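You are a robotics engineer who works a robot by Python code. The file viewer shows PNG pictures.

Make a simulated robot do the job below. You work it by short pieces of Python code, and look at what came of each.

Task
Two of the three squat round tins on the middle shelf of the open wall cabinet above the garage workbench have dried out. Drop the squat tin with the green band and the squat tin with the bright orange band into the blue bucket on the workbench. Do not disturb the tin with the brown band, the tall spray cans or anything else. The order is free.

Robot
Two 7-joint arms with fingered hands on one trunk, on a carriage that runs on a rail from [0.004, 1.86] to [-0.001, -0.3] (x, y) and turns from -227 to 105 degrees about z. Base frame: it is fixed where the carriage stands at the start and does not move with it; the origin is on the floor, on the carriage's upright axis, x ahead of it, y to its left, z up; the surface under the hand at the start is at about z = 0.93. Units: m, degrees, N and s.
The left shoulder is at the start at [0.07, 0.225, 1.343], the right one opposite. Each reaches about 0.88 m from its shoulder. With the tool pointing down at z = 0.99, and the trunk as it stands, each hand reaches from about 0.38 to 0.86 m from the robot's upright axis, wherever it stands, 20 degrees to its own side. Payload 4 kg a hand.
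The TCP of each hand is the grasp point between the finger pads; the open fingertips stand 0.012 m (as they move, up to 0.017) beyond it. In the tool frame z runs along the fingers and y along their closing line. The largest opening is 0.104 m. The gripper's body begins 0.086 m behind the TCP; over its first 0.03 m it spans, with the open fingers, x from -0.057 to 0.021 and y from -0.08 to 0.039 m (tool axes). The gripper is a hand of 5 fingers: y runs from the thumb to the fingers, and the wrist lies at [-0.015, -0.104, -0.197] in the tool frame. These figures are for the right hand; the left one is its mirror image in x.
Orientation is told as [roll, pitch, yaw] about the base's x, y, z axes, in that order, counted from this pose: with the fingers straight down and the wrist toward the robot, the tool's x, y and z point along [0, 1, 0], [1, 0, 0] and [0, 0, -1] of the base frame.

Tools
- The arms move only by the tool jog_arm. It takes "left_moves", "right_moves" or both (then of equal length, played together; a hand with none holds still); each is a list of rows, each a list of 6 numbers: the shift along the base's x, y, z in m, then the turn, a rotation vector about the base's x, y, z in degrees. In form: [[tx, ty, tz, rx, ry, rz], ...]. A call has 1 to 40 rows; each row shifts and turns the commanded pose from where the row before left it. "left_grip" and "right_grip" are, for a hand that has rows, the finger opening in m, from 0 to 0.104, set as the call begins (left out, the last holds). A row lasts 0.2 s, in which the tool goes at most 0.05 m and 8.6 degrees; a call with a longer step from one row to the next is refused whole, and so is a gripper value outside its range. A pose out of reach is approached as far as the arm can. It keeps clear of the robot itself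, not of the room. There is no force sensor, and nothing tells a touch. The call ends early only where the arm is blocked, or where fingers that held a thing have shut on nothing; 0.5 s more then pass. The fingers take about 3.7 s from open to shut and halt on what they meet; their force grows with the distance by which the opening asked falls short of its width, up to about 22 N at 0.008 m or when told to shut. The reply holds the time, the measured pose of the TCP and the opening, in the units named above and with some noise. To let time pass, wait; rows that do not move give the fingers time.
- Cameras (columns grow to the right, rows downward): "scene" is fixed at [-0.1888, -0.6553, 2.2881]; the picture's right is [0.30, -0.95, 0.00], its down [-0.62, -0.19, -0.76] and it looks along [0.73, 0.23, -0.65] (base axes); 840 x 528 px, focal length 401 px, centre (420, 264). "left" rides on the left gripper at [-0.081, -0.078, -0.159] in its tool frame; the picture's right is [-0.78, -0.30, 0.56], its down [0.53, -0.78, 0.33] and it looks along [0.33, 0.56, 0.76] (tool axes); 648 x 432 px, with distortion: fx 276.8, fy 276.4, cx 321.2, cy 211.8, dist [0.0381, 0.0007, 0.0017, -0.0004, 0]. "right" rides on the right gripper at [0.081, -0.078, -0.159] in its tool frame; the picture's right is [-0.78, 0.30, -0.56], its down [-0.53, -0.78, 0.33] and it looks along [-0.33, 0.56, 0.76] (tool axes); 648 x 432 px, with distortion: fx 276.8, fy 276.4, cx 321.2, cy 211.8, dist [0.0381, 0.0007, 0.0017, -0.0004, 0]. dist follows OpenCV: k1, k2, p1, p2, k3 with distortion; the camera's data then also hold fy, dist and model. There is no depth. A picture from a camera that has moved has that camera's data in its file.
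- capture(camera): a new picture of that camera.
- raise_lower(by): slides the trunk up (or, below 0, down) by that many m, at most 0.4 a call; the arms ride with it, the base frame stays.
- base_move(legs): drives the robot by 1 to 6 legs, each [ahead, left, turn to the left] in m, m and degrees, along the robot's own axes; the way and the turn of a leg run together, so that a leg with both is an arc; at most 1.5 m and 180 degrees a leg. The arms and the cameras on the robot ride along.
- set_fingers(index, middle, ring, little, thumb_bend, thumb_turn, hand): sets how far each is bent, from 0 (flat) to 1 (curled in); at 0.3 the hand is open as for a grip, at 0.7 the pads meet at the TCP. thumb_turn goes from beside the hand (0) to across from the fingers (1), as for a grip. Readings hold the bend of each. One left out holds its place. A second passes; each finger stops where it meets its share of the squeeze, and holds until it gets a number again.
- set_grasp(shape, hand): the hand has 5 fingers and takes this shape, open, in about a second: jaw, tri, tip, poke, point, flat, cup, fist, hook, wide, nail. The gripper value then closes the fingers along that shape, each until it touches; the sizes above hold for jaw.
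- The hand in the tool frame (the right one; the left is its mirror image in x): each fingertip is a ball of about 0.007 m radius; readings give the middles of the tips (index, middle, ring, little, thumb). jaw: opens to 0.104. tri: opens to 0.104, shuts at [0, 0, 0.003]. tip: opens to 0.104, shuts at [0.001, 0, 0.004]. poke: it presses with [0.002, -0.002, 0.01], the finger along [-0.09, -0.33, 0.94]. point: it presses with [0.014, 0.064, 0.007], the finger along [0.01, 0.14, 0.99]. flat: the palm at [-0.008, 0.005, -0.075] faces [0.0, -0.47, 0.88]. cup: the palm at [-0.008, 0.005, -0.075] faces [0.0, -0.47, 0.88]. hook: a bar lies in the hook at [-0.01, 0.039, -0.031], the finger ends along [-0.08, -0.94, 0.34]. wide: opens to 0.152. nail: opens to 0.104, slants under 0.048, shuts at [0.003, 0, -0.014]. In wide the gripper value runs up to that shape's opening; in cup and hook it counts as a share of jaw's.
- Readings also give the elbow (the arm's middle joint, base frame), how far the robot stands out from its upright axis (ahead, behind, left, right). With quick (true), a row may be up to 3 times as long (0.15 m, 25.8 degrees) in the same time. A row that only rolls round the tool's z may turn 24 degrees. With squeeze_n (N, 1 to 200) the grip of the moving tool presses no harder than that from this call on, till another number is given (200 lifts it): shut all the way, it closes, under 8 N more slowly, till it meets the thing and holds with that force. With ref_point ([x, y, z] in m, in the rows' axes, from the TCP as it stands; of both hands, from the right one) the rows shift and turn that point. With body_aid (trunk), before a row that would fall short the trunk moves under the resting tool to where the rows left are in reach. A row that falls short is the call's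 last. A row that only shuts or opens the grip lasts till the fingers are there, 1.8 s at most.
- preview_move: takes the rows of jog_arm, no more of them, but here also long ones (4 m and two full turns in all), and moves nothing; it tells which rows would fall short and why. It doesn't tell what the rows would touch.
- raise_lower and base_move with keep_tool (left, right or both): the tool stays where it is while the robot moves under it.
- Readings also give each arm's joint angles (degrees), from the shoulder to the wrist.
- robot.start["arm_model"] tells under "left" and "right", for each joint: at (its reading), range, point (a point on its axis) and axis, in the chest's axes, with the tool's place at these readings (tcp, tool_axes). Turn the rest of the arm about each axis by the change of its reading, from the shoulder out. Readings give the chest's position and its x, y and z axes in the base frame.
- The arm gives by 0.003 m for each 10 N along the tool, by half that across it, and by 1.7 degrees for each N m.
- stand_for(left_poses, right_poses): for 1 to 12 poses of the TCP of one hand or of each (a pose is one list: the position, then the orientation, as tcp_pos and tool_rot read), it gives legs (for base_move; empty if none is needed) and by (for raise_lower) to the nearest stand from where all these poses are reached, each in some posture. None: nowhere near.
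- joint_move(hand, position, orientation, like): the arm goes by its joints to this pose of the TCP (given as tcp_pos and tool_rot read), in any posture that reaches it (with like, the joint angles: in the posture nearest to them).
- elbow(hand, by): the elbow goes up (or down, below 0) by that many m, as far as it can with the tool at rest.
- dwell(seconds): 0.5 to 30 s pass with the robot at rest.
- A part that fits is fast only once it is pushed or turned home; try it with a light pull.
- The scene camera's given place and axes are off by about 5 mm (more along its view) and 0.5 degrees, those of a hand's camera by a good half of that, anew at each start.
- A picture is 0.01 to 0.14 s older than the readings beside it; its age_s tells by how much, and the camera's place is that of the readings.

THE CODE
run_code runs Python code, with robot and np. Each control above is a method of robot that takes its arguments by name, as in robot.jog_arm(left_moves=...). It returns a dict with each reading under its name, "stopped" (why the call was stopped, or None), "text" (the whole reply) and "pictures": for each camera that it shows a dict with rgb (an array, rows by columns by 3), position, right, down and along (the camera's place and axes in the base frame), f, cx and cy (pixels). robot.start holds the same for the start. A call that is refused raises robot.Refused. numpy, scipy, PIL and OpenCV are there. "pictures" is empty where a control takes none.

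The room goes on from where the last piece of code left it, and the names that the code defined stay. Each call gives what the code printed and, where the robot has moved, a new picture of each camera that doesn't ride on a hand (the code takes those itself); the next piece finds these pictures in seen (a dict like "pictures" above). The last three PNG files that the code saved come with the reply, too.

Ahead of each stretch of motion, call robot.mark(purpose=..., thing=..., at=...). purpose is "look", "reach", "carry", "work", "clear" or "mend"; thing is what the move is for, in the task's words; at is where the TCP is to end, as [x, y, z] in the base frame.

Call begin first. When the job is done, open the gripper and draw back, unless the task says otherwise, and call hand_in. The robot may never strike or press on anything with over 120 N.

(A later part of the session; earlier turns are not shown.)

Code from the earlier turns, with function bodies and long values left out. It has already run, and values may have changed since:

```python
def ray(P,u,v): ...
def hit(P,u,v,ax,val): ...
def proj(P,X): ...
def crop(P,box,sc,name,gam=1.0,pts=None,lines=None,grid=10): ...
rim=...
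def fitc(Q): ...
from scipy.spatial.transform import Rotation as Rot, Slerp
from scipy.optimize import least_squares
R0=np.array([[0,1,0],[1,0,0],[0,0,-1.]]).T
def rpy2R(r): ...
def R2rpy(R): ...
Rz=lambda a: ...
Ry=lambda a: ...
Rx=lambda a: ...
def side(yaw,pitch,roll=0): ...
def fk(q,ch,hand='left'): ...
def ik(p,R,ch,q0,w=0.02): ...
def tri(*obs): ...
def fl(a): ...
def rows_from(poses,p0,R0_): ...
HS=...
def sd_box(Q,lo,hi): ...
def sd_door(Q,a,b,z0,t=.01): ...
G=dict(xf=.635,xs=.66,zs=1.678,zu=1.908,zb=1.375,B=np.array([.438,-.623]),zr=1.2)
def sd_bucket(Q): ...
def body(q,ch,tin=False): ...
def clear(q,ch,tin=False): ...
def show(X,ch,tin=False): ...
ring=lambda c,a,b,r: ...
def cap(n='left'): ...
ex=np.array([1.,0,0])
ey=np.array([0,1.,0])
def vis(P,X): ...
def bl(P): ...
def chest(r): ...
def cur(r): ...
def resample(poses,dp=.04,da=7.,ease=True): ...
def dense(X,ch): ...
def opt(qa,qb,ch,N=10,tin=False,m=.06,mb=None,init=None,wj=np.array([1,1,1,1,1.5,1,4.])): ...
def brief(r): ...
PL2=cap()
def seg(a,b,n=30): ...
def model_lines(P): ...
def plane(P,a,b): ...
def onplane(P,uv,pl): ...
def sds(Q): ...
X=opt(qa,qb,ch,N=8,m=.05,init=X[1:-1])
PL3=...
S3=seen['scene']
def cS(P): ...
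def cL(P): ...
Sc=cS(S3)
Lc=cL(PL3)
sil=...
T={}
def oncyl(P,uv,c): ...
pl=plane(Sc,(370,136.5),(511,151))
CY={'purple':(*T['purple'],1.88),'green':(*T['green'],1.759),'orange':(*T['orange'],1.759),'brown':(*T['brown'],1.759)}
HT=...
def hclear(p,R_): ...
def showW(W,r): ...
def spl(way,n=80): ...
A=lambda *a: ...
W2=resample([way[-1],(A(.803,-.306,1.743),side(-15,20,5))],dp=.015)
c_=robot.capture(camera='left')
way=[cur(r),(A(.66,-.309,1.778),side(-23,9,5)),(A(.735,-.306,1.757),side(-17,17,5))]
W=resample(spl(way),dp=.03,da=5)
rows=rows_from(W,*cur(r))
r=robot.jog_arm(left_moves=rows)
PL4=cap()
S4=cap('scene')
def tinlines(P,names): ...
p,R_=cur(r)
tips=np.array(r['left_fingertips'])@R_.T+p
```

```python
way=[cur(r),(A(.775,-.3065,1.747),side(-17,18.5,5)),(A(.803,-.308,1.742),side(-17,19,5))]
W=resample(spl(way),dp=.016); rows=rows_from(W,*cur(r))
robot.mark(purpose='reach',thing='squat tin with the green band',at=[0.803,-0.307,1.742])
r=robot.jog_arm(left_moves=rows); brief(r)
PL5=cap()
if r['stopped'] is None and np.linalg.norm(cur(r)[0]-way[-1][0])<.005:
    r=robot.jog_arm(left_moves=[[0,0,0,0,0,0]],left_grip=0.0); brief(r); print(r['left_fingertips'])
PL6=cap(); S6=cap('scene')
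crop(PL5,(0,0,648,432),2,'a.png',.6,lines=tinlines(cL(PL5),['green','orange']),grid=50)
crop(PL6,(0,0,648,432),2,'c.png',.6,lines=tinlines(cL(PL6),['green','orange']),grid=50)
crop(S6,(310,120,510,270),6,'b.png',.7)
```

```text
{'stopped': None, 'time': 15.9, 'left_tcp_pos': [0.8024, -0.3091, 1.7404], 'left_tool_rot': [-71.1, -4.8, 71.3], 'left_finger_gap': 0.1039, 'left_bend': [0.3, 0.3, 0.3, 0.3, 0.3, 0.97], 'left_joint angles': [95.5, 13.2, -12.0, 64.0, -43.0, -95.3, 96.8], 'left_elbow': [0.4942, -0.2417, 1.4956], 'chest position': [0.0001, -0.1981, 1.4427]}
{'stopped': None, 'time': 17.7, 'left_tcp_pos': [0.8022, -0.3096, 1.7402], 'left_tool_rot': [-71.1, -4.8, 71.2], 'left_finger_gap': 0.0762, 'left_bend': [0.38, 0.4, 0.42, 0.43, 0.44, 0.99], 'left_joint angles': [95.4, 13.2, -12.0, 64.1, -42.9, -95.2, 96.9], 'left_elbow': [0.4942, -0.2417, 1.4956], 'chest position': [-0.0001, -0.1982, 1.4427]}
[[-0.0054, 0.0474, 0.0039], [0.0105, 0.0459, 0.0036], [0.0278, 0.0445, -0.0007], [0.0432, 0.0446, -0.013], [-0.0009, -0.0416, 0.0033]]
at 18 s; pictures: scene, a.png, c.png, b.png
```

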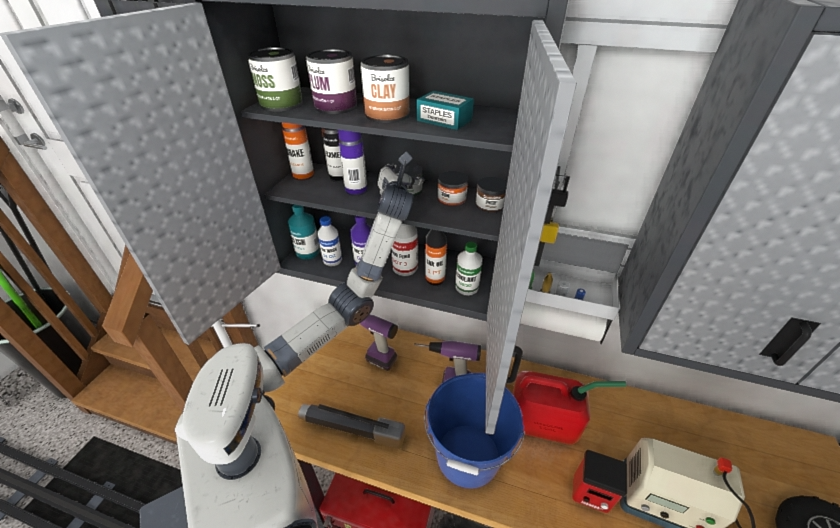

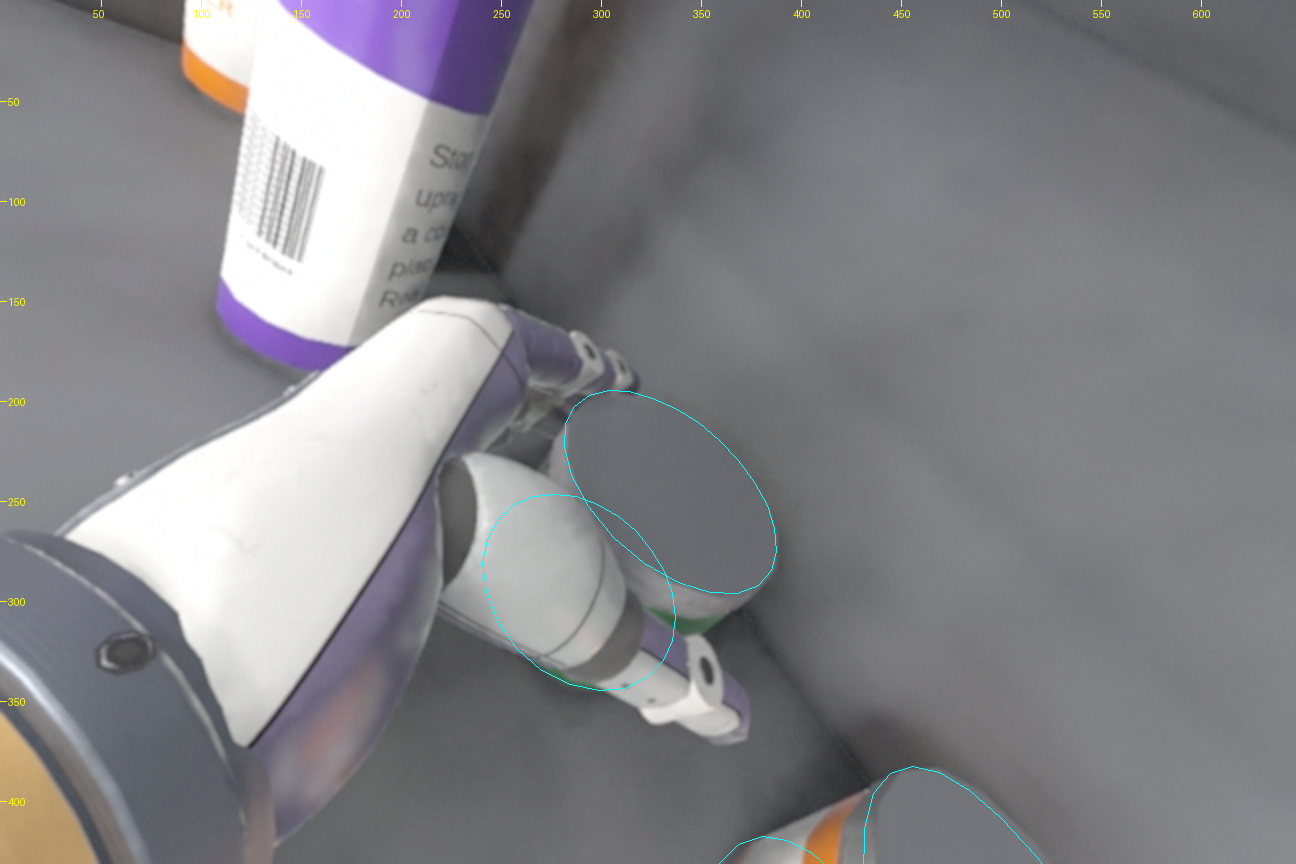

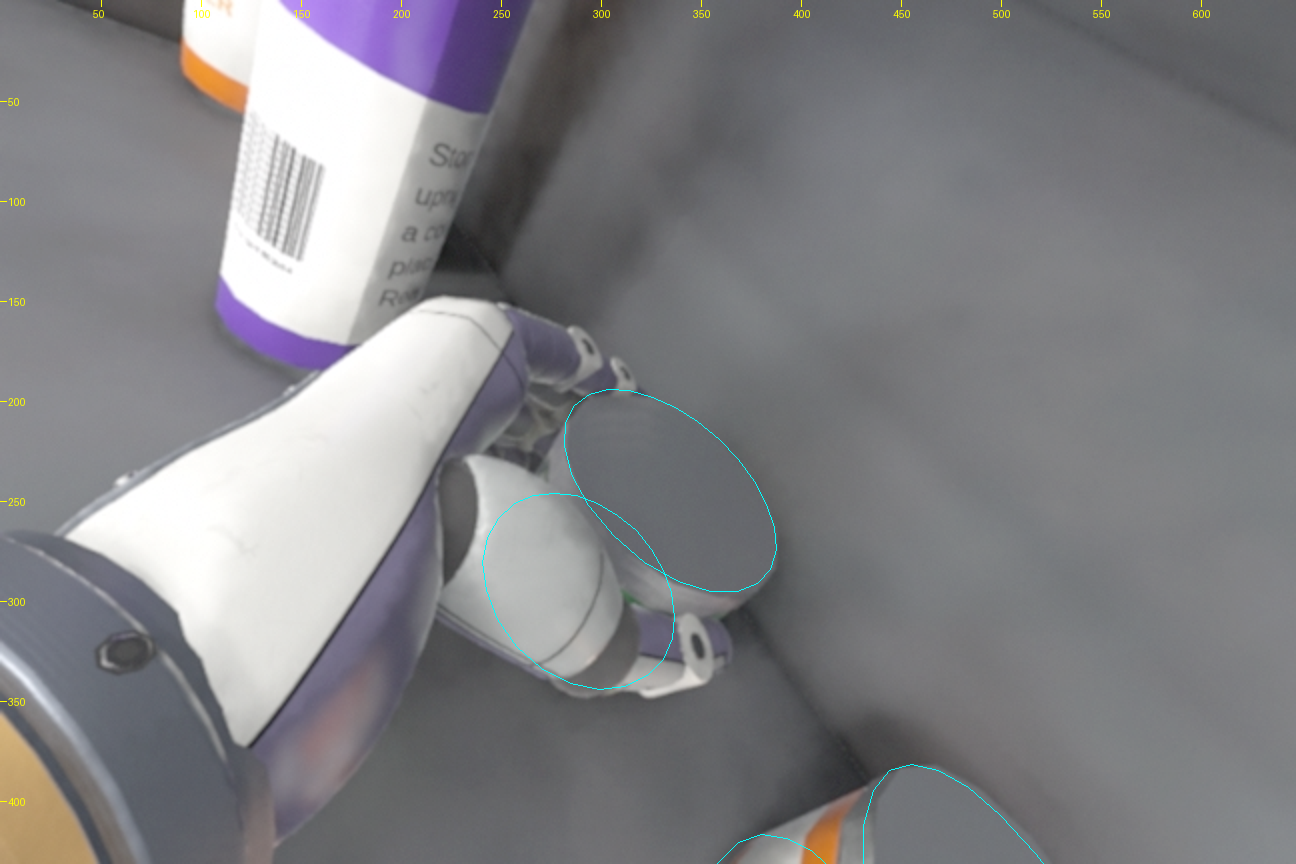

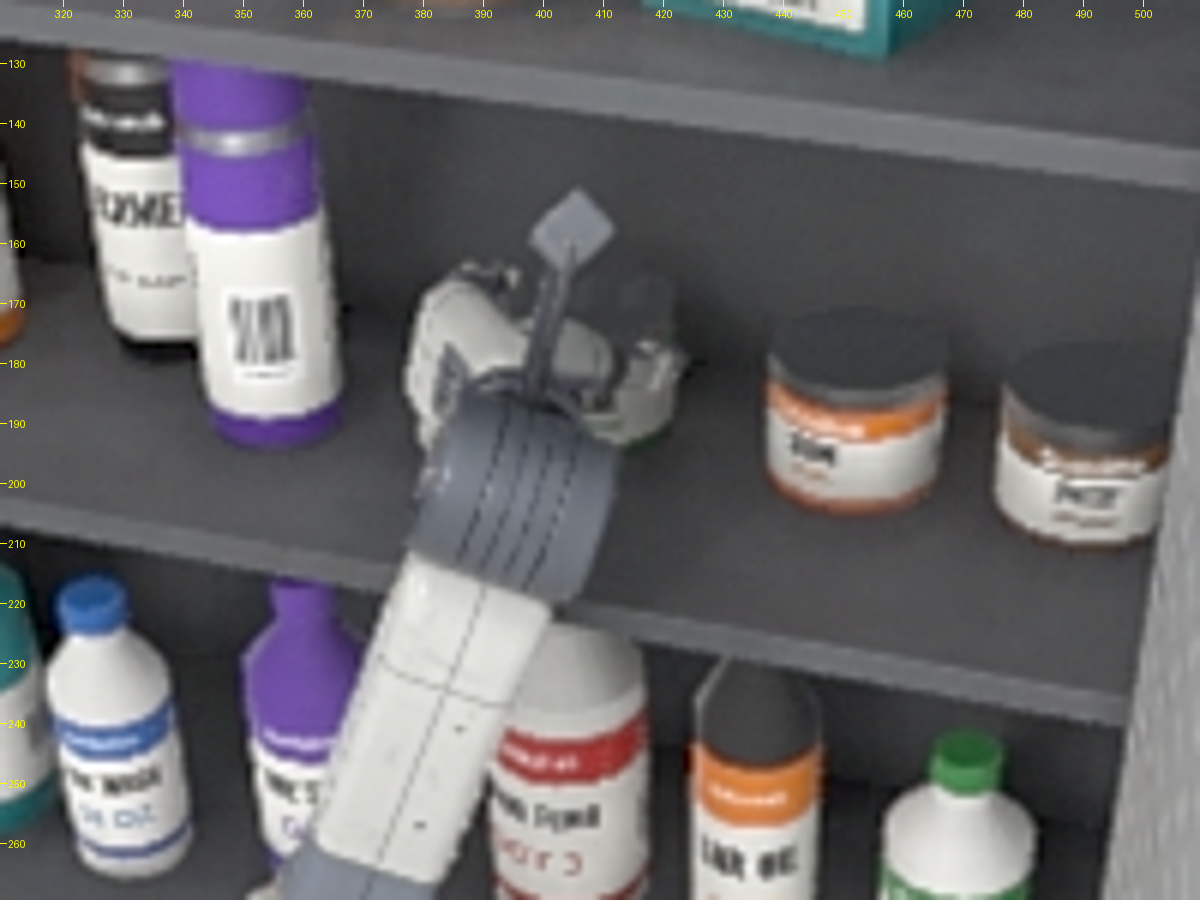

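```python
pg,Rg=cur(r); ch=chest(r)
TIN=(np.vstack([ring(A(*T['green'][:2],z),ex,ey,.041)[:-1:2] for z in (1.696,1.759)])-pg)@Rg
G.update(xs=.64,zu=1.913)
# refine the rim from the hand picture and the scene
rimL=[(389,350),(397,312),(425,274),(460,260),(520,257),(600,269),(645,284),(395,405)]
def f(x): return [np.linalg.norm(hit(P_,*uv,2,x[2])[:2]-x[:2])-x[3] for P_,l in ((Sc,rim),(cL(PL2),rimL)) for uv in l]
z=least_squares(f,[.438,-.623,1.2,.137]); print('rim',z.x,np.abs(z.fun).max()); G['B']=z.x[:2].copy(); G['zr']=z.x[2]
def body(q,ch,tin=False):
    p,R_,pts=fk(q,ch); Q=[HS[:,:3]@R_.T+p]; r=[HS[:,3]]
    t=np.linspace(0,1,8)[:,None]
    Q+= [pts[1]+(pts[3]-pts[1])*t,pts[3]+(pts[5]-pts[3])*t]; r+=[np.full(8,.055),np.full(8,.045)]
    if tin: Q.append(TIN@R_.T+p); r.append(np.full(len(TIN),.002))
    return np.vstack(Q),np.concatenate(r),p,R_,pts
qref=np.array([45,10,-45,90,10,-90,60.])
def f(q):
    Q,rr,p,R_,pts=body(q,ch,True); d=sds(Q)
    return np.r_[100*(p[2]-1.08),60*np.maximum(.045-(d['bucket']-rr),0),60*np.maximum(.06-(d['rdoor']-rr),0),20*(p[:2]-G['B']),.01*(q-qref)*[1,1,1,1,1,2,1],.2*max(0,-102-q[5])]
qd=least_squares(f,qref).x; show([qd],ch,True); print(fk(qd,ch)[2][5],R2rpy(fk(qd,ch)[1]))
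out=[(pg,Rg),(A(.795,-.311,1.754),side(-19,17,5)),(A(.72,-.318,1.768),side(-23,13,5))]
Wo=resample(spl(out),dp=.02,da=4); q1=showW(Wo,r)
Xc=opt(q1,qd,ch,N=16,tin=True,m=.045,mb=dict(bucket=.04),init=np.vstack([np.linspace(q1,X[-2],4)[1:-1],X[-2:0:-1],np.linspace(X[1],qd,8)[1:-1]])); show(Xc,ch,True)
```

```text
rim [ 0.4469 -0.6225  1.194   0.1387] 0.007264016114855054
[ 58.  -5. -41.  46.  40. -94.  68.] [ 0.425 -0.636  1.082] ypr [178.  46. -83.] el [ 0.39 -0.31  1.28] [('bucket', 0.039), ('rdoor', 0.105)]
[ 0.491  -0.61    1.2938] [ -6.7842  44.0746 -11.4624]
[ 0.799 -0.31   1.749] [ 96.  13. -12.  65. -42. -95.  96.] 0.0 [('green', 0.003), ('low', 0.015), ('up', 0.017), ('back', 0.024)] arm 0.039
[ 0.784 -0.312  1.759] [ 95.  13. -12.  69. -41. -95.  95.] 0.0 [('green', -0.0), ('up', 0.017), ('low', 0.024), ('orange', 0.028)] arm 0.051
[ 0.766 -0.314  1.764] [ 94.  13. -12.  74. -41. -97.  94.] 0.0 [('green', -0.001), ('low', 0.028), ('purple', 0.029), ('up', 0.03)] arm 0.061
[ 0.748 -0.316  1.767] [ 93.  12. -12.  77. -41. -98.  92.] 0.0 [('green', 0.005), ('low', 0.03), ('purple', 0.031), ('orange', 0.046)] arm 0.061
[ 0.729 -0.317  1.768] [  93.   11.  -12.   81.  -41. -101.   91.] 0.0 [('green', 0.016), ('low', 0.031), ('purple', 0.037), ('orange', 0.059)] arm 0.062
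[ 0.72  -0.318  1.768] [  93.   11.  -13.   82.  -42. -102.   91.] 0.0 [('green', 0.023), ('low', 0.031), ('purple', 0.04), ('orange', 0.066)] arm 0.063
[  93.   11.  -13.   82.  -42. -102.   91.] [ 0.72  -0.318  1.768] ypr [-23.  13.   5.] el [ 0.49 -0.25  1.48] [('low', 0.022), ('up', 0.061)]
[  92.   10.  -15.   91.  -37. -101.   89.] [ 0.672 -0.345  1.794] ypr [-30.   7.   9.] el [ 0.49 -0.26  1.48] [('low', 0.044), ('bottom', 0.065)]
[  89.    9.  -17.  100.  -32. -101.   88.] [ 0.624 -0.372  1.792] ypr [-38.   2.  13.] el [ 0.49 -0.27  1.46] [('low', 0.048), ('bottom', 0.065)]
[  85.    8.  -19.  110.  -27. -101.   86.] [ 0.58  -0.397  1.773] ypr [-46.   0.  18.] el [ 0.48 -0.27  1.43] [('low', 0.045), ('bottom', 0.067)]
[  80.    8.  -20.  118.  -23. -101.   85.] [ 0.541 -0.42   1.741] ypr [-53.   1.  23.] el [ 0.48 -0.27  1.4 ] [('low', 0.045), ('bottom', 0.073)]
[  73.    8.  -22.  125.  -18. -101.   84.] [ 0.514 -0.44   1.696] ypr [-60.   4.  26.] el [ 0.47 -0.27  1.36] [('low', 0.052), ('bottom', 0.087)]
[  67.    9.  -23.  130.  -13. -101.   82.] [ 0.494 -0.457  1.642] ypr [-66.   9.  28.] el [ 0.47 -0.26  1.33] [('low', 0.068), ('bottom', 0.111)]
[  60.   10.  -24.  134.   -8. -101.   81.] [ 0.478 -0.473  1.584] ypr [-71.  16.  29.] el [ 0.46 -0.24  1.29] [('low', 0.082), ('rdoor', 0.105)]
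[  53.   10.  -25.  136.   -3. -101.   80.] [ 0.465 -0.488  1.524] ypr [-77.  24.  28.] el [ 0.45 -0.23  1.26] [('bottom', 0.091), ('rdoor', 0.091)]
[  48.   11.  -26.  135.    2. -101.   79.] [ 0.454 -0.504  1.462] ypr [-83.  32.  25.] el [ 0.43 -0.21  1.23] [('bottom', 0.067), ('rdoor', 0.075)]
[  44.   11.  -27.  131.    7. -101.   77.] [ 0.446 -0.523  1.402] ypr [-90.  41.  19.] el [ 0.42 -0.2   1.22] [('rdoor', 0.068), ('bottom', 0.073)]
[  43.   10.  -29.  124.   12. -101.   76.] [ 0.441 -0.545  1.343] ypr [-100.   49.    9.] el [ 0.41 -0.2   1.21] [('rdoor', 0.08), ('bottom', 0.095)]
[  42.    9.  -31.  115.   17. -101.   75.] [ 0.436 -0.567  1.286] ypr [-115.   56.   -5.] el [ 0.41 -0.21  1.2 ] [('bucket', 0.06), ('rdoor', 0.089)]
[  43.    7.  -33.  104.   21. -100.   74.] [ 0.432 -0.589  1.232] ypr [-133.   59.  -24.] el [ 0.4  -0.22  1.21] [('bucket', 0.041), ('rdoor', 0.045)]
[ 46.   4. -35.  89.  26. -98.  72.] [ 0.43  -0.614  1.183] ypr [-151.   59.  -43.] el [ 0.4  -0.24  1.22] [('bucket', 0.038), ('rdoor', 0.044)]
[ 50.   1. -37.  76.  31. -98.  71.] [ 0.428 -0.624  1.148] ypr [-166.   56.  -60.] el [ 0.4  -0.26  1.23] [('bucket', 0.04), ('rdoor', 0.067)]
[ 54.  -2. -39.  62.  35. -97.  69.] [ 0.426 -0.632  1.114] ypr [-176.   51.  -74.] el [ 0.4  -0.28  1.25] [('bucket', 0.04), ('rdoor', 0.077)]
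[ 58.  -5. -41.  46.  40. -94.  68.] [ 0.425 -0.636  1.082] ypr [178.  46. -83.] el [ 0.39 -0.31  1.28] [('bucket', 0.039), ('rdoor', 0.105)]
at 18 s; pictures: none, as the robot has not moved
```

```python
HS[:8,1]-=.006
for az in (-55,-70,-85):
  for tilt in (0,10):
    for zz in (1.09,1.11):
        Rd=Rz(az)@Ry(tilt)@R0; pd=A(*G['B'],zz)+(.018-.001*tilt)*Rz(az)@ex+.01*Rz(az)@-ey
        q_,e=ik(pd,Rd,ch,np.array([43,7,-33,100,21,-100,60.])); print(az,tilt,zz,end=' '); show([q_],ch,True)
```

```text
-55 0 1.09 [ 46.   5. -50.  79.  16. -76.  36.] [ 0.449 -0.643  1.09 ] ypr [-81.  90.  64.] el [ 0.4  -0.24  1.21] [('bucket', 0.024), ('drills', 0.12)]
-55 0 1.11 [ 47.   5. -49.  81.  17. -79.  36.] [ 0.449 -0.643  1.11 ] ypr [-84.  90.  61.] el [ 0.4  -0.24  1.22] [('bucket', 0.027), ('rdoor', 0.115)]
-55 10 1.09 [ 49.   1. -47.  73.  21. -83.  32.] [ 0.443 -0.635  1.09 ] ypr [125.  80. -90.] el [ 0.39 -0.26  1.23] [('bucket', 0.029), ('rdoor', 0.109)]
-55 10 1.11 [ 50.   1. -47.  74.  22. -86.  32.] [ 0.443 -0.635  1.11 ] ypr [125.  80. -90.] el [ 0.4  -0.26  1.23] [('bucket', 0.032), ('rdoor', 0.091)]
-70 0 1.09 [ 46.   7. -49.  79.  26. -71.  20.] [ 0.444 -0.643  1.09 ] ypr [ -5.  90. 155.] el [ 0.41 -0.23  1.22] [('bucket', 0.024), ('bench', 0.131)]
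-70 0 1.11 [ 47.   7. -48.  81.  26. -74.  20.] [ 0.444 -0.643  1.11 ] ypr [-14.  90. 146.] el [ 0.41 -0.23  1.22] [('bucket', 0.027), ('rdoor', 0.118)]
-70 10 1.09 [ 49.   3. -47.  73.  29. -80.  16.] [ 0.44  -0.633  1.09 ] ypr [110.  80. -90.] el [ 0.4  -0.25  1.23] [('bucket', 0.029), ('rdoor', 0.11)]
-70 10 1.11 [ 50.   3. -46.  74.  29. -83.  17.] [ 0.44  -0.633  1.11 ] ypr [110.  80. -90.] el [ 0.41 -0.26  1.24] [('bucket', 0.032), ('rdoor', 0.092)]
-85 0 1.09 [ 46.   7. -46.  77.  36. -69.   1.] [ 0.438 -0.641  1.09 ] ypr [  10.   90. -175.] el [ 0.41 -0.23  1.22] [('bucket', 0.024), ('bench', 0.126)]
-85 0 1.11 [ 47.   7. -45.  79.  37. -71.   1.] [ 0.438 -0.641  1.11 ] ypr [   6.   90. -179.] el [ 0.41 -0.23  1.22] [('bucket', 0.027), ('rdoor', 0.118)]
-85 10 1.09 [ 49.   3. -45.  71.  36. -79.  -0.] [ 0.438 -0.631  1.09 ] ypr [ 95.  80. -90.] el [ 0.4  -0.25  1.23] [('bucket', 0.029), ('rdoor', 0.11)]
-85 10 1.11 [ 51.   3. -45.  73.  37. -81.   0.] [ 0.438 -0.631  1.11 ] ypr [ 95.  80. -90.] el [ 0.41 -0.25  1.24] [('bucket', 0.032), ('rdoor', 0.092)]
at 18 s; pictures: none, as the robot has not moved
```

```python
Rd=Rz(-45)@Ry(7)@R0; best=None
for dx in np.arange(-.015,.016,.005):
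    for dy in np.arange(-.025,.006,.005):
        pd=A(G['B'][0]+dx,G['B'][1]+dy,1.09); c=(sd_bucket(HS[:,:3]@Rd.T+pd)-HS[:,3]).min()
        if best is None or c>best[0]: best=(c,pd)
pd=best[1]; qd,e=ik(pd,Rd,ch,np.array([46,3,-45,76,18,-85,45.])); show([qd],ch,True)
robot.mark(purpose='carry',thing='squat tin with the green band',at=fl(pd))
r=robot.jog_arm(left_moves=rows_from(Wo,pg,Rg)); brief(r)
PL7=cap(); S7=cap('scene'); p,R_=cur(r)
crop(PL7,(0,0,648,432),2,'a.png',.6,pts=proj(cL(PL7),TIN@R_.T+p),lines=tinlines(cL(PL7),['orange','brown']),grid=50)
crop(S7,(310,120,510,270),6,'b.png',.7)
q1,_=ik(p,R_,ch,np.array(r['left_joint angles']))
ini=Xc[1:-1].copy(); ini[8:]=np.linspace(Xc[8],qd,10)[1:-1]
Xc=opt(q1,qd,ch,N=16,tin=True,m=.045,mb=dict(bucket=.04),init=ini); show(Xc,ch,True)
```

```text
[ 47.   1. -49.  76.  15. -85.  44.] [ 0.442 -0.632  1.09 ] ypr [135.  83. -90.] el [ 0.39 -0.25  1.22] [('bucket', 0.035), ('rdoor', 0.116)]
{'stopped': None, 'time': 20.1, 'left_tcp_pos': [0.7208, -0.3168, 1.7693], 'left_tool_rot': [-76.7, -4.4, 65.9], 'left_finger_gap': 0.076, 'left_bend': [0.38, 0.4, 0.42, 0.43, 0.44, 0.99], 'left_joint angles': [93.3, 11.4, -13.3, 81.8, -41.0, -102.7, 91.2], 'left_elbow': [0.4906, -0.2521, 1.4797], 'chest position': [-0.0007, -0.1975, 1.4426]}
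[  93.   12.  -13.   82.  -41. -103.   91.] [ 0.721 -0.317  1.769] ypr [-23.  13.   5.] el [ 0.49 -0.25  1.48] [('low', 0.023), ('up', 0.058)]
[  93.   10.  -15.   88.  -37. -101.   88.] [ 0.679 -0.346  1.793] ypr [-29.   8.  10.] el [ 0.49 -0.26  1.48] [('low', 0.044), ('bottom', 0.067)]
[  91.    9.  -18.   95.  -34. -101.   85.] [ 0.637 -0.375  1.796] ypr [-35.   6.  15.] el [ 0.48 -0.27  1.47] [('low', 0.051), ('bottom', 0.068)]
[  88.    8.  -20.  103.  -30. -101.   82.] [ 0.596 -0.402  1.785] ypr [-41.   5.  21.] el [ 0.48 -0.27  1.45] [('low', 0.051), ('bottom', 0.07)]
[  84.    7.  -22.  110.  -27. -101.   79.] [ 0.561 -0.427  1.761] ypr [-47.   5.  26.] el [ 0.48 -0.28  1.43] [('low', 0.045), ('bottom', 0.074)]
[  79.    6.  -24.  116.  -24. -101.   77.] [ 0.535 -0.45   1.724] ypr [-52.   8.  31.] el [ 0.47 -0.28  1.4 ] [('low', 0.045), ('bottom', 0.08)]
[  74.    7.  -25.  120.  -20. -101.   74.] [ 0.519 -0.47   1.677] ypr [-55.  13.  35.] el [ 0.47 -0.28  1.37] [('low', 0.054), ('bottom', 0.092)]
[  68.    7.  -26.  124.  -16. -101.   71.] [ 0.51  -0.487  1.624] ypr [-59.  19.  39.] el [ 0.46 -0.27  1.33] [('low', 0.061), ('rdoor', 0.083)]
[  62.    8.  -28.  126.  -13. -101.   68.] [ 0.502 -0.501  1.568] ypr [-61.  26.  41.] el [ 0.46 -0.25  1.3 ] [('low', 0.067), ('rdoor', 0.07)]
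[  57.    9.  -29.  127.  -10. -101.   66.] [ 0.495 -0.514  1.51 ] ypr [-64.  34.  44.] el [ 0.45 -0.24  1.27] [('rdoor', 0.057), ('bottom', 0.061)]
[  52.   10.  -31.  126.   -6. -101.   63.] [ 0.489 -0.526  1.451] ypr [-66.  43.  45.] el [ 0.44 -0.23  1.25] [('rdoor', 0.045), ('bottom', 0.045)]
[  49.   10.  -33.  123.   -3. -101.   60.] [ 0.482 -0.541  1.395] ypr [-68.  52.  47.] el [ 0.43 -0.22  1.23] [('rdoor', 0.045), ('bottom', 0.046)]
[  47.    9.  -35.  118.   -0. -100.   58.] [ 0.476 -0.56   1.341] ypr [-71.  60.  47.] el [ 0.42 -0.22  1.22] [('rdoor', 0.052), ('bottom', 0.062)]
[ 46.   8. -38. 111.   3. -98.  55.] [ 0.469 -0.58   1.29 ] ypr [-75.  69.  47.] el [ 0.41 -0.22  1.22] [('rdoor', 0.066), ('bucket', 0.069)]
[ 46.   6. -40. 103.   6. -96.  52.] [ 0.461 -0.598  1.239] ypr [-81.  76.  45.] el [ 0.41 -0.23  1.22] [('bucket', 0.048), ('rdoor', 0.056)]
[ 46.   5. -43.  95.   9. -93.  49.] [ 0.453 -0.613  1.19 ] ypr [-96.  83.  33.] el [ 0.4  -0.23  1.22] [('bucket', 0.041), ('rdoor', 0.077)]
[ 46.   3. -46.  86.  12. -90.  47.] [ 0.447 -0.625  1.14 ] ypr [-164.   87.  -32.] el [ 0.4  -0.24  1.22] [('bucket', 0.04), ('rdoor', 0.095)]
[ 47.   1. -49.  76.  15. -85.  44.] [ 0.442 -0.632  1.09 ] ypr [135.  83. -90.] el [ 0.39 -0.25  1.22] [('bucket', 0.035), ('rdoor', 0.116)]
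at 20 s; pictures: scene, a.png, b.png
```

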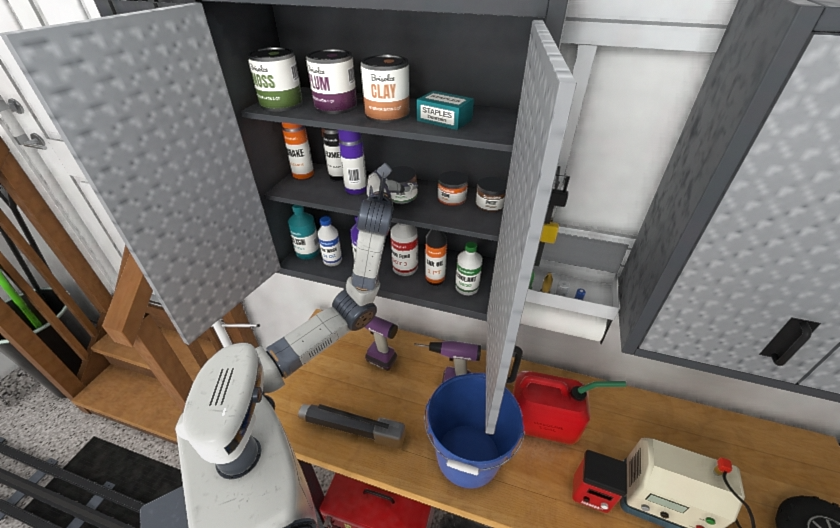

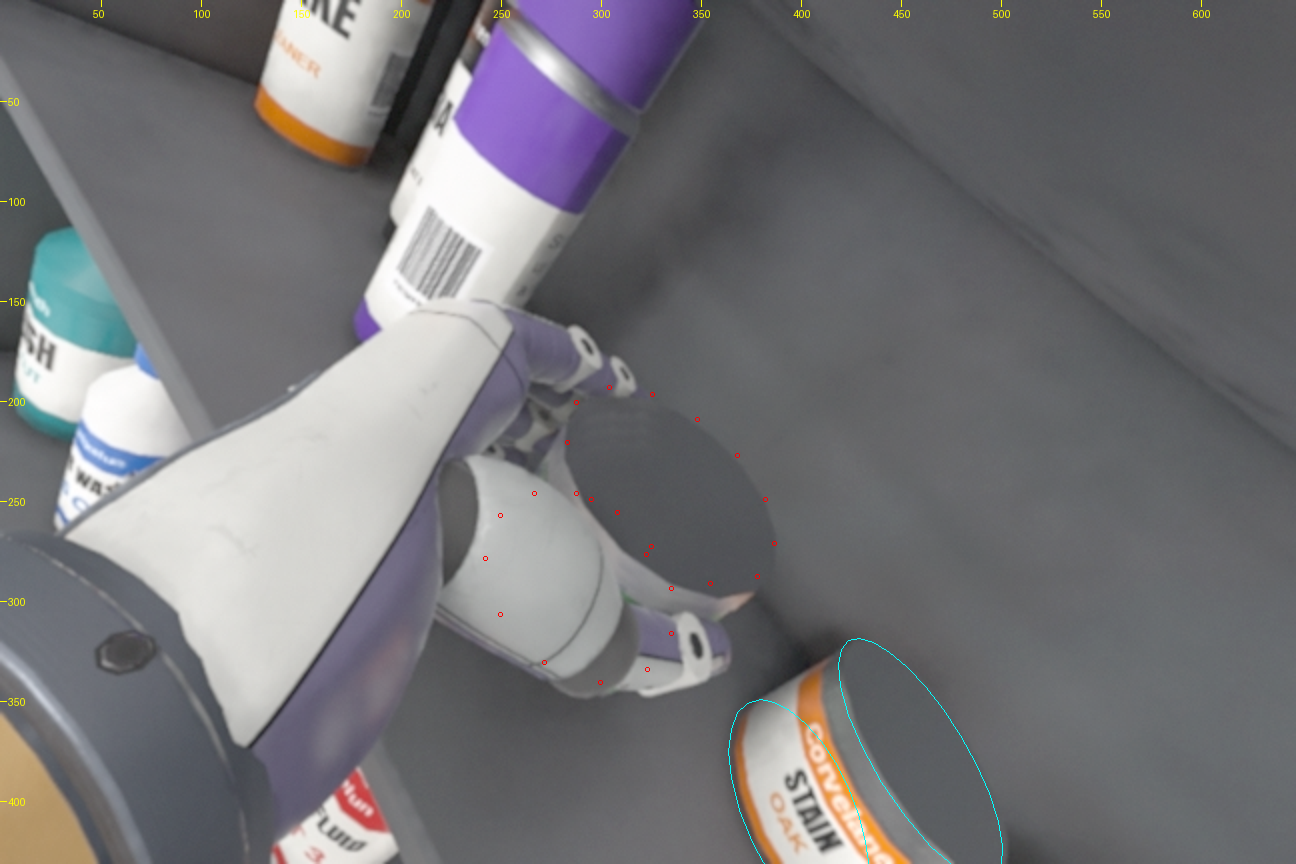

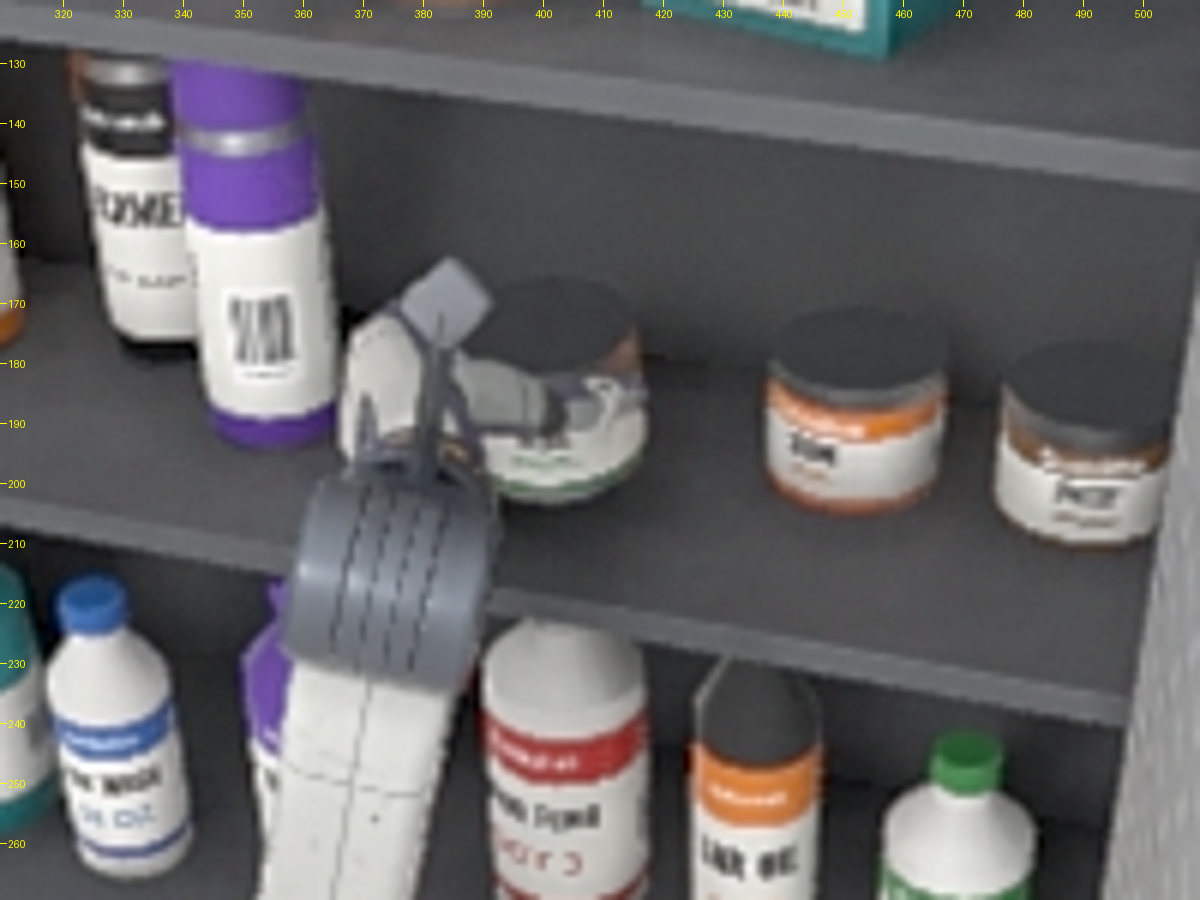

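```python
W=resample(dense(Xc,ch),dp=.033,da=6); rows=rows_from(W,*cur(r)); t=robot.preview_move(left_moves=rows)['text']; print(len(rows),t)
if t.startswith('every'):
    robot.mark(purpose='carry',thing='squat tin with the green band',at=fl(pd))
    r=robot.jog_arm(left_moves=rows); brief(r)
    PL8=cap(); S8=cap('scene')
    crop(PL8,(0,0,648,432),2,'a.png',.6,lines=bl(cL(PL8)),grid=50); crop(S8,(380,320,580,500),5,'b.png',.7,grid=20)
```

```text
30 every row is in reach
left fingertips at the last pose, as now bent (base frame): [[0.471, -0.67, 1.079], [0.483, -0.656, 1.079], [0.493, -0.644, 1.083], [0.506, -0.635, 1.096], [0.413, -0.603, 1.09]]
{'stopped': None, 'time': 27.3, 'left_tcp_pos': [0.4433, -0.6349, 1.088], 'left_tool_rot': [0.0, 6.8, -45.1], 'left_finger_gap': 0.0762, 'left_bend': [0.38, 0.39, 0.41, 0.43, 0.45, 1.0], 'left_joint angles': [49.9, 3.2, -53.5, 75.2, 18.8, -83.6, 47.0], 'left_elbow': [0.4027, -0.2529, 1.2337], 'chest position': [-0.0008, -0.1983, 1.4418]}
at 27 s; pictures: scene, a.png, b.png
```

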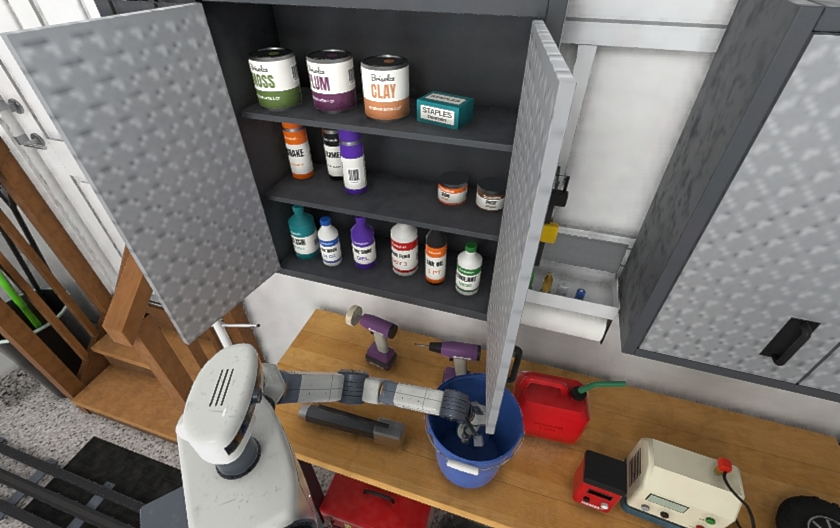

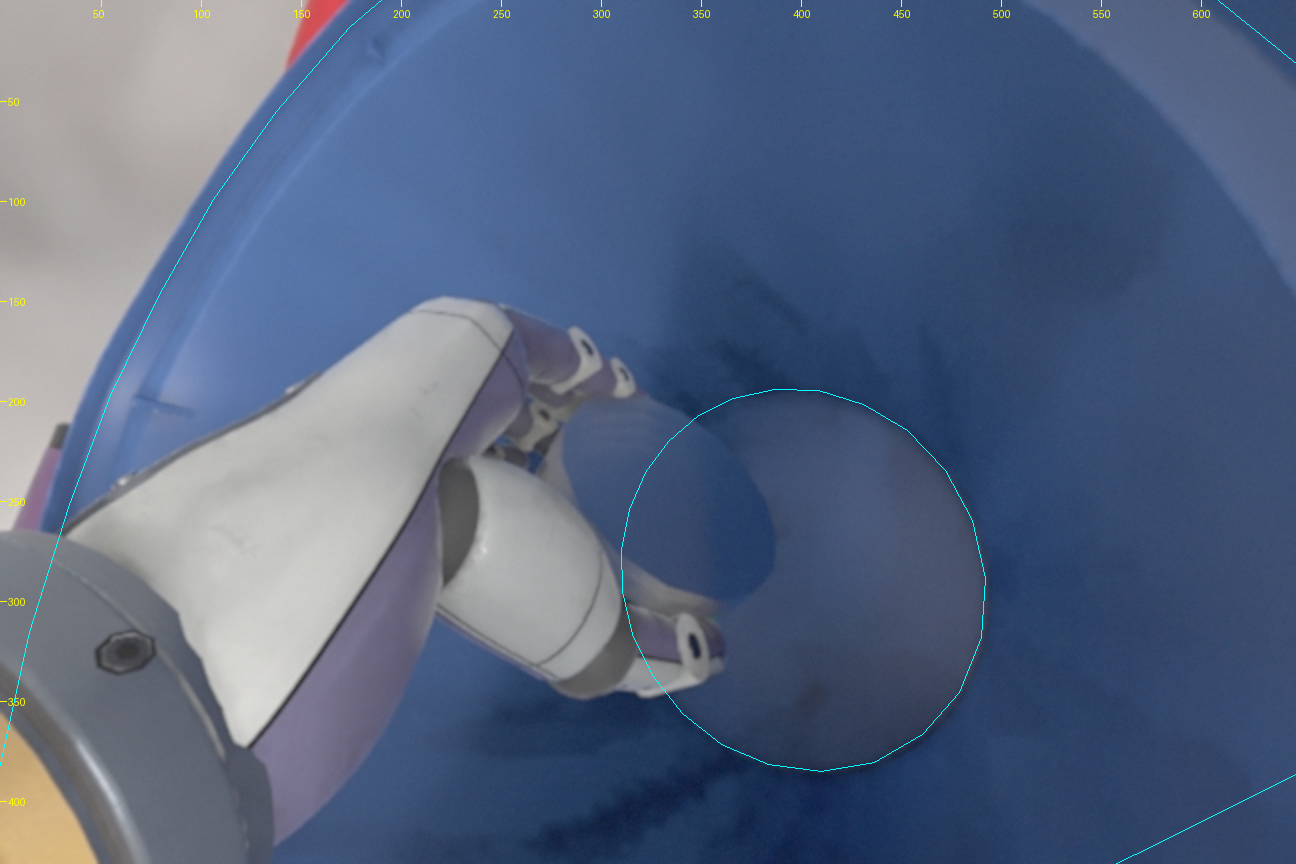

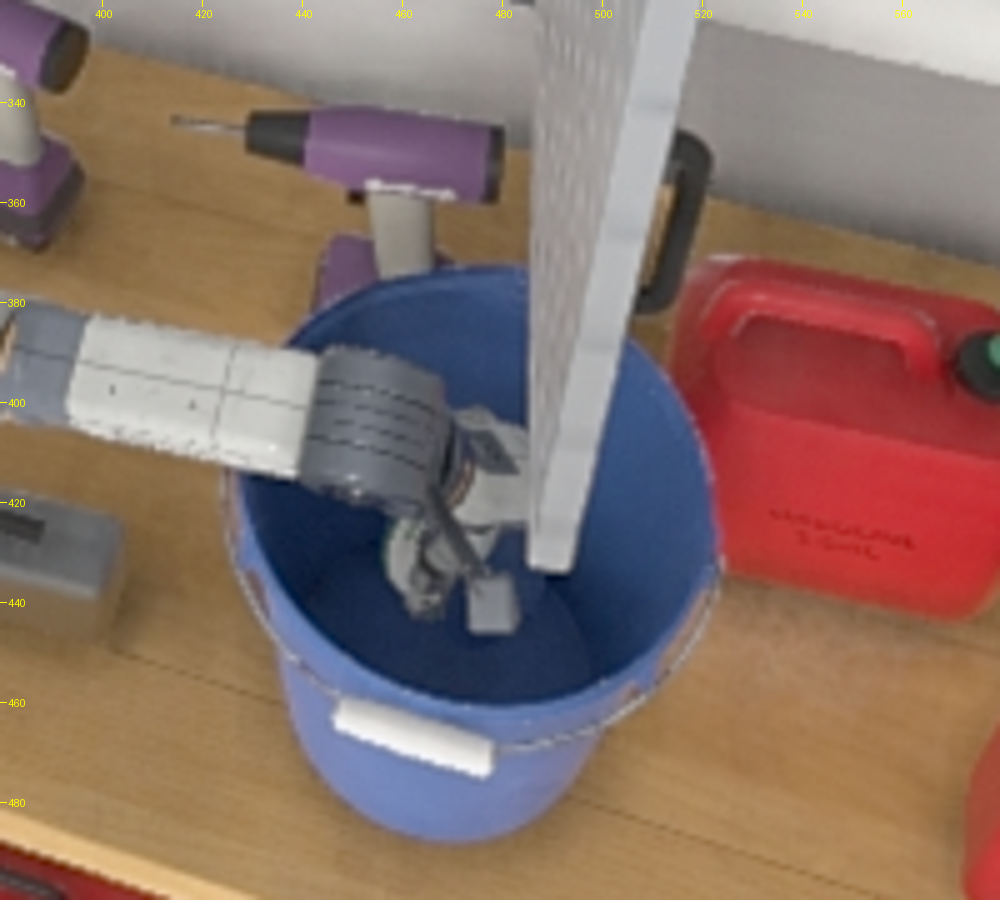

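```python
robot.mark(purpose='clear',thing='squat tin with the green band',at=fl(pd))
r=robot.jog_arm(left_moves=[[0,0,0,0,0,0]],left_grip=0.104); brief(r)
PL9=cap(); crop(PL9,(0,0,648,432),2,'a.png',.6,lines=bl(cL(PL9)),grid=50)
CY.pop('green',None); ch=chest(r)
OP=(A(.724,-.413,1.757),side(-35,15,5)); OG=(A(.788,-.4425,1.7415),side(-35,19,5))
qa,_=ik(*cur(r),ch,np.array(r['left_joint angles'])); qo,e=ik(*OP,ch,A(94,6,-13,78,-41,-98,93))
ini=Xc[::-1][1:-1].copy()
Xu=opt(qa,qo,ch,N=16,m=.045,mb=dict(bucket=.04,low=.04),init=ini); show(Xu,ch)
W=resample(dense(Xu,ch),dp=.036,da=6.5); W2=resample(spl([OP,(A(.76,-.4295,1.747),side(-35,17.5,5)),OG]),dp=.016)
rr_=dict(r); rr_['left_joint angles']=Xu[-4]; showW(W[-6:]+W2,rr_); print(len(W),robot.preview_move(left_moves=rows_from(W+W2,*cur(r)))['text'])
```

```text
{'stopped': None, 'time': 28.9, 'left_tcp_pos': [0.4436, -0.635, 1.0879], 'left_tool_rot': [0.1, 6.7, -45.1], 'left_finger_gap': 0.0976, 'left_bend': [0.31, 0.3, 0.3, 0.3, 0.34, 0.98], 'left_joint angles': [49.9, 3.2, -53.5, 75.0, 18.7, -83.5, 47.0], 'left_elbow': [0.4024, -0.2536, 1.2297], 'chest position': [-0.0011, -0.1981, 1.4418]}
[ 50.   3. -54.  75.  19. -84.  47.] [ 0.444 -0.635  1.088] ypr [134.  83. -91.] el [ 0.4  -0.25  1.23] [('bucket', 0.032), ('rdoor', 0.117)]
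[ 48.   5. -49.  86.  14. -89.  49.] [ 0.446 -0.626  1.138] ypr [-160.   87.  -28.] el [ 0.4  -0.24  1.22] [('bucket', 0.04), ('rdoor', 0.097)]
[ 46.   6. -44.  95.  10. -93.  51.] [ 0.451 -0.613  1.188] ypr [-98.  82.  30.] el [ 0.41 -0.23  1.22] [('bucket', 0.041), ('rdoor', 0.078)]
[ 46.   7. -41. 104.   6. -96.  54.] [ 0.458 -0.598  1.238] ypr [-84.  76.  41.] el [ 0.41 -0.23  1.22] [('bucket', 0.046), ('rdoor', 0.057)]
[ 46.   8. -38. 111.   3. -98.  56.] [ 0.465 -0.58   1.288] ypr [-77.  68.  45.] el [ 0.41 -0.22  1.22] [('rdoor', 0.068), ('bucket', 0.072)]
[  47.    9.  -35.  118.   -0. -100.   59.] [ 0.472 -0.562  1.339] ypr [-72.  60.  45.] el [ 0.42 -0.22  1.22] [('rdoor', 0.055), ('bottom', 0.067)]
[  49.    9.  -33.  123.   -3. -101.   61.] [ 0.479 -0.544  1.391] ypr [-69.  52.  45.] el [ 0.43 -0.22  1.23] [('rdoor', 0.045), ('bottom', 0.049)]
[  52.    9.  -31.  125.   -7. -101.   64.] [ 0.487 -0.531  1.446] ypr [-66.  43.  45.] el [ 0.44 -0.23  1.25] [('bottom', 0.045), ('rdoor', 0.055)]
[  56.    9.  -30.  126.  -10. -101.   66.] [ 0.495 -0.519  1.502] ypr [-64.  35.  43.] el [ 0.45 -0.24  1.27] [('low', 0.072), ('rdoor', 0.073)]
[  61.    8.  -28.  125.  -13. -101.   69.] [ 0.503 -0.507  1.556] ypr [-61.  28.  41.] el [ 0.45 -0.25  1.3 ] [('low', 0.065), ('rdoor', 0.091)]
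[  67.    7.  -27.  123.  -16. -101.   71.] [ 0.512 -0.495  1.609] ypr [-58.  21.  39.] el [ 0.46 -0.26  1.33] [('low', 0.058), ('rdoor', 0.103)]
[  72.    7.  -26.  119.  -20. -101.   74.] [ 0.523 -0.483  1.657] ypr [-55.  16.  36.] el [ 0.47 -0.27  1.36] [('low', 0.05), ('bottom', 0.097)]
[  78.    6.  -25.  114.  -23. -101.   77.] [ 0.538 -0.47   1.7  ] ypr [-52.  12.  32.] el [ 0.47 -0.28  1.39] [('low', 0.04), ('bottom', 0.084)]
[  83.    6.  -24.  108.  -26. -101.   80.] [ 0.561 -0.457  1.735] ypr [-48.   9.  28.] el [ 0.47 -0.28  1.42] [('low', 0.04), ('bottom', 0.079)]
[  86.    6.  -22.  100.  -28. -100.   83.] [ 0.595 -0.445  1.758] ypr [-44.   9.  23.] el [ 0.47 -0.28  1.44] [('low', 0.04), ('bottom', 0.078)]
[ 89.   5. -19.  92. -31. -99.  86.] [ 0.634 -0.434  1.771] ypr [-40.  10.  17.] el [ 0.47 -0.28  1.46] [('low', 0.043), ('bottom', 0.079)]
[ 92.   5. -15.  83. -33. -97.  89.] [ 0.678 -0.424  1.772] ypr [-37.  12.  11.] el [ 0.47 -0.29  1.47] [('low', 0.04), ('bottom', 0.083)]
[ 93.   4. -11.  74. -36. -96.  93.] [ 0.724 -0.413  1.757] ypr [-35.  15.   5.] el [ 0.47 -0.29  1.48] [('low', 0.02), ('up', 0.058)]
[ 0.579 -0.45   1.75 ] [  85.    6.  -23.  104.  -27. -100.   81.] 0.0 [('low', 0.041), ('rdoor', 0.116), ('orange', 0.117), ('up', 0.12)] arm 0.079
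[ 0.609 -0.441  1.764] [  88.    6.  -21.   97.  -29. -100.   84.] 0.0 [('low', 0.043), ('orange', 0.094), ('up', 0.101), ('rdoor', 0.116)] arm 0.078
[ 0.642 -0.432  1.772] [ 90.   6. -19.  90. -30. -99.  87.] 0.0 [('low', 0.046), ('orange', 0.071), ('up', 0.095), ('rdoor', 0.117)] arm 0.078
[ 0.676 -0.424  1.772] [ 92.   6. -17.  83. -31. -98.  91.] 0.0 [('low', 0.041), ('orange', 0.049), ('up', 0.096), ('brown', 0.119)] arm 0.079
[ 0.708 -0.417  1.764] [ 94.   7. -16.  77. -32. -97.  94.] 0.0 [('low', 0.03), ('orange', 0.035), ('up', 0.09), ('brown', 0.094)] arm 0.079
[ 0.724 -0.413  1.757] [ 94.   7. -15.  74. -32. -97.  95.] 0.0 [('low', 0.021), ('orange', 0.03), ('up', 0.071), ('brown', 0.083)] arm 0.079
[ 0.73  -0.416  1.755] [ 94.   7. -15.  72. -32. -96.  96.] 0.0 [('low', 0.02), ('orange', 0.025), ('up', 0.065), ('brown', 0.076)] arm 0.08
[ 0.743 -0.422  1.751] [ 95.   7. -14.  69. -32. -95.  96.] 0.0 [('orange', 0.016), ('low', 0.016), ('up', 0.054), ('brown', 0.063)] arm 0.082
[ 0.756 -0.428  1.748] [ 96.   7. -14.  65. -31. -93.  97.] 0.0 [('orange', 0.009), ('low', 0.013), ('up', 0.043), ('brown', 0.05)] arm 0.076
[ 0.769 -0.433  1.745] [ 97.   7. -14.  61. -31. -91.  98.] 0.0 [('orange', 0.006), ('low', 0.011), ('up', 0.033), ('brown', 0.038)] arm 0.067
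[ 0.782 -0.439  1.743] [ 98.   6. -14.  57. -31. -88.  99.] 0.0 [('orange', 0.007), ('low', 0.009), ('brown', 0.026), ('up', 0.026)] arm 0.057
[ 0.788 -0.442  1.742] [ 99.   6. -14.  54. -31. -87. 100.] 0.0 [('low', 0.008), ('orange', 0.008), ('brown', 0.02), ('back', 0.02)] arm 0.052
26 every row is in reach
left fingertips at the last pose, as now bent (base frame): [[0.824, -0.398, 1.751], [0.823, -0.392, 1.735], [0.817, -0.385, 1.721], [0.797, -0.372, 1.713], [0.752, -0.488, 1.737]]
at 31 s; pictures: scene, a.png
```

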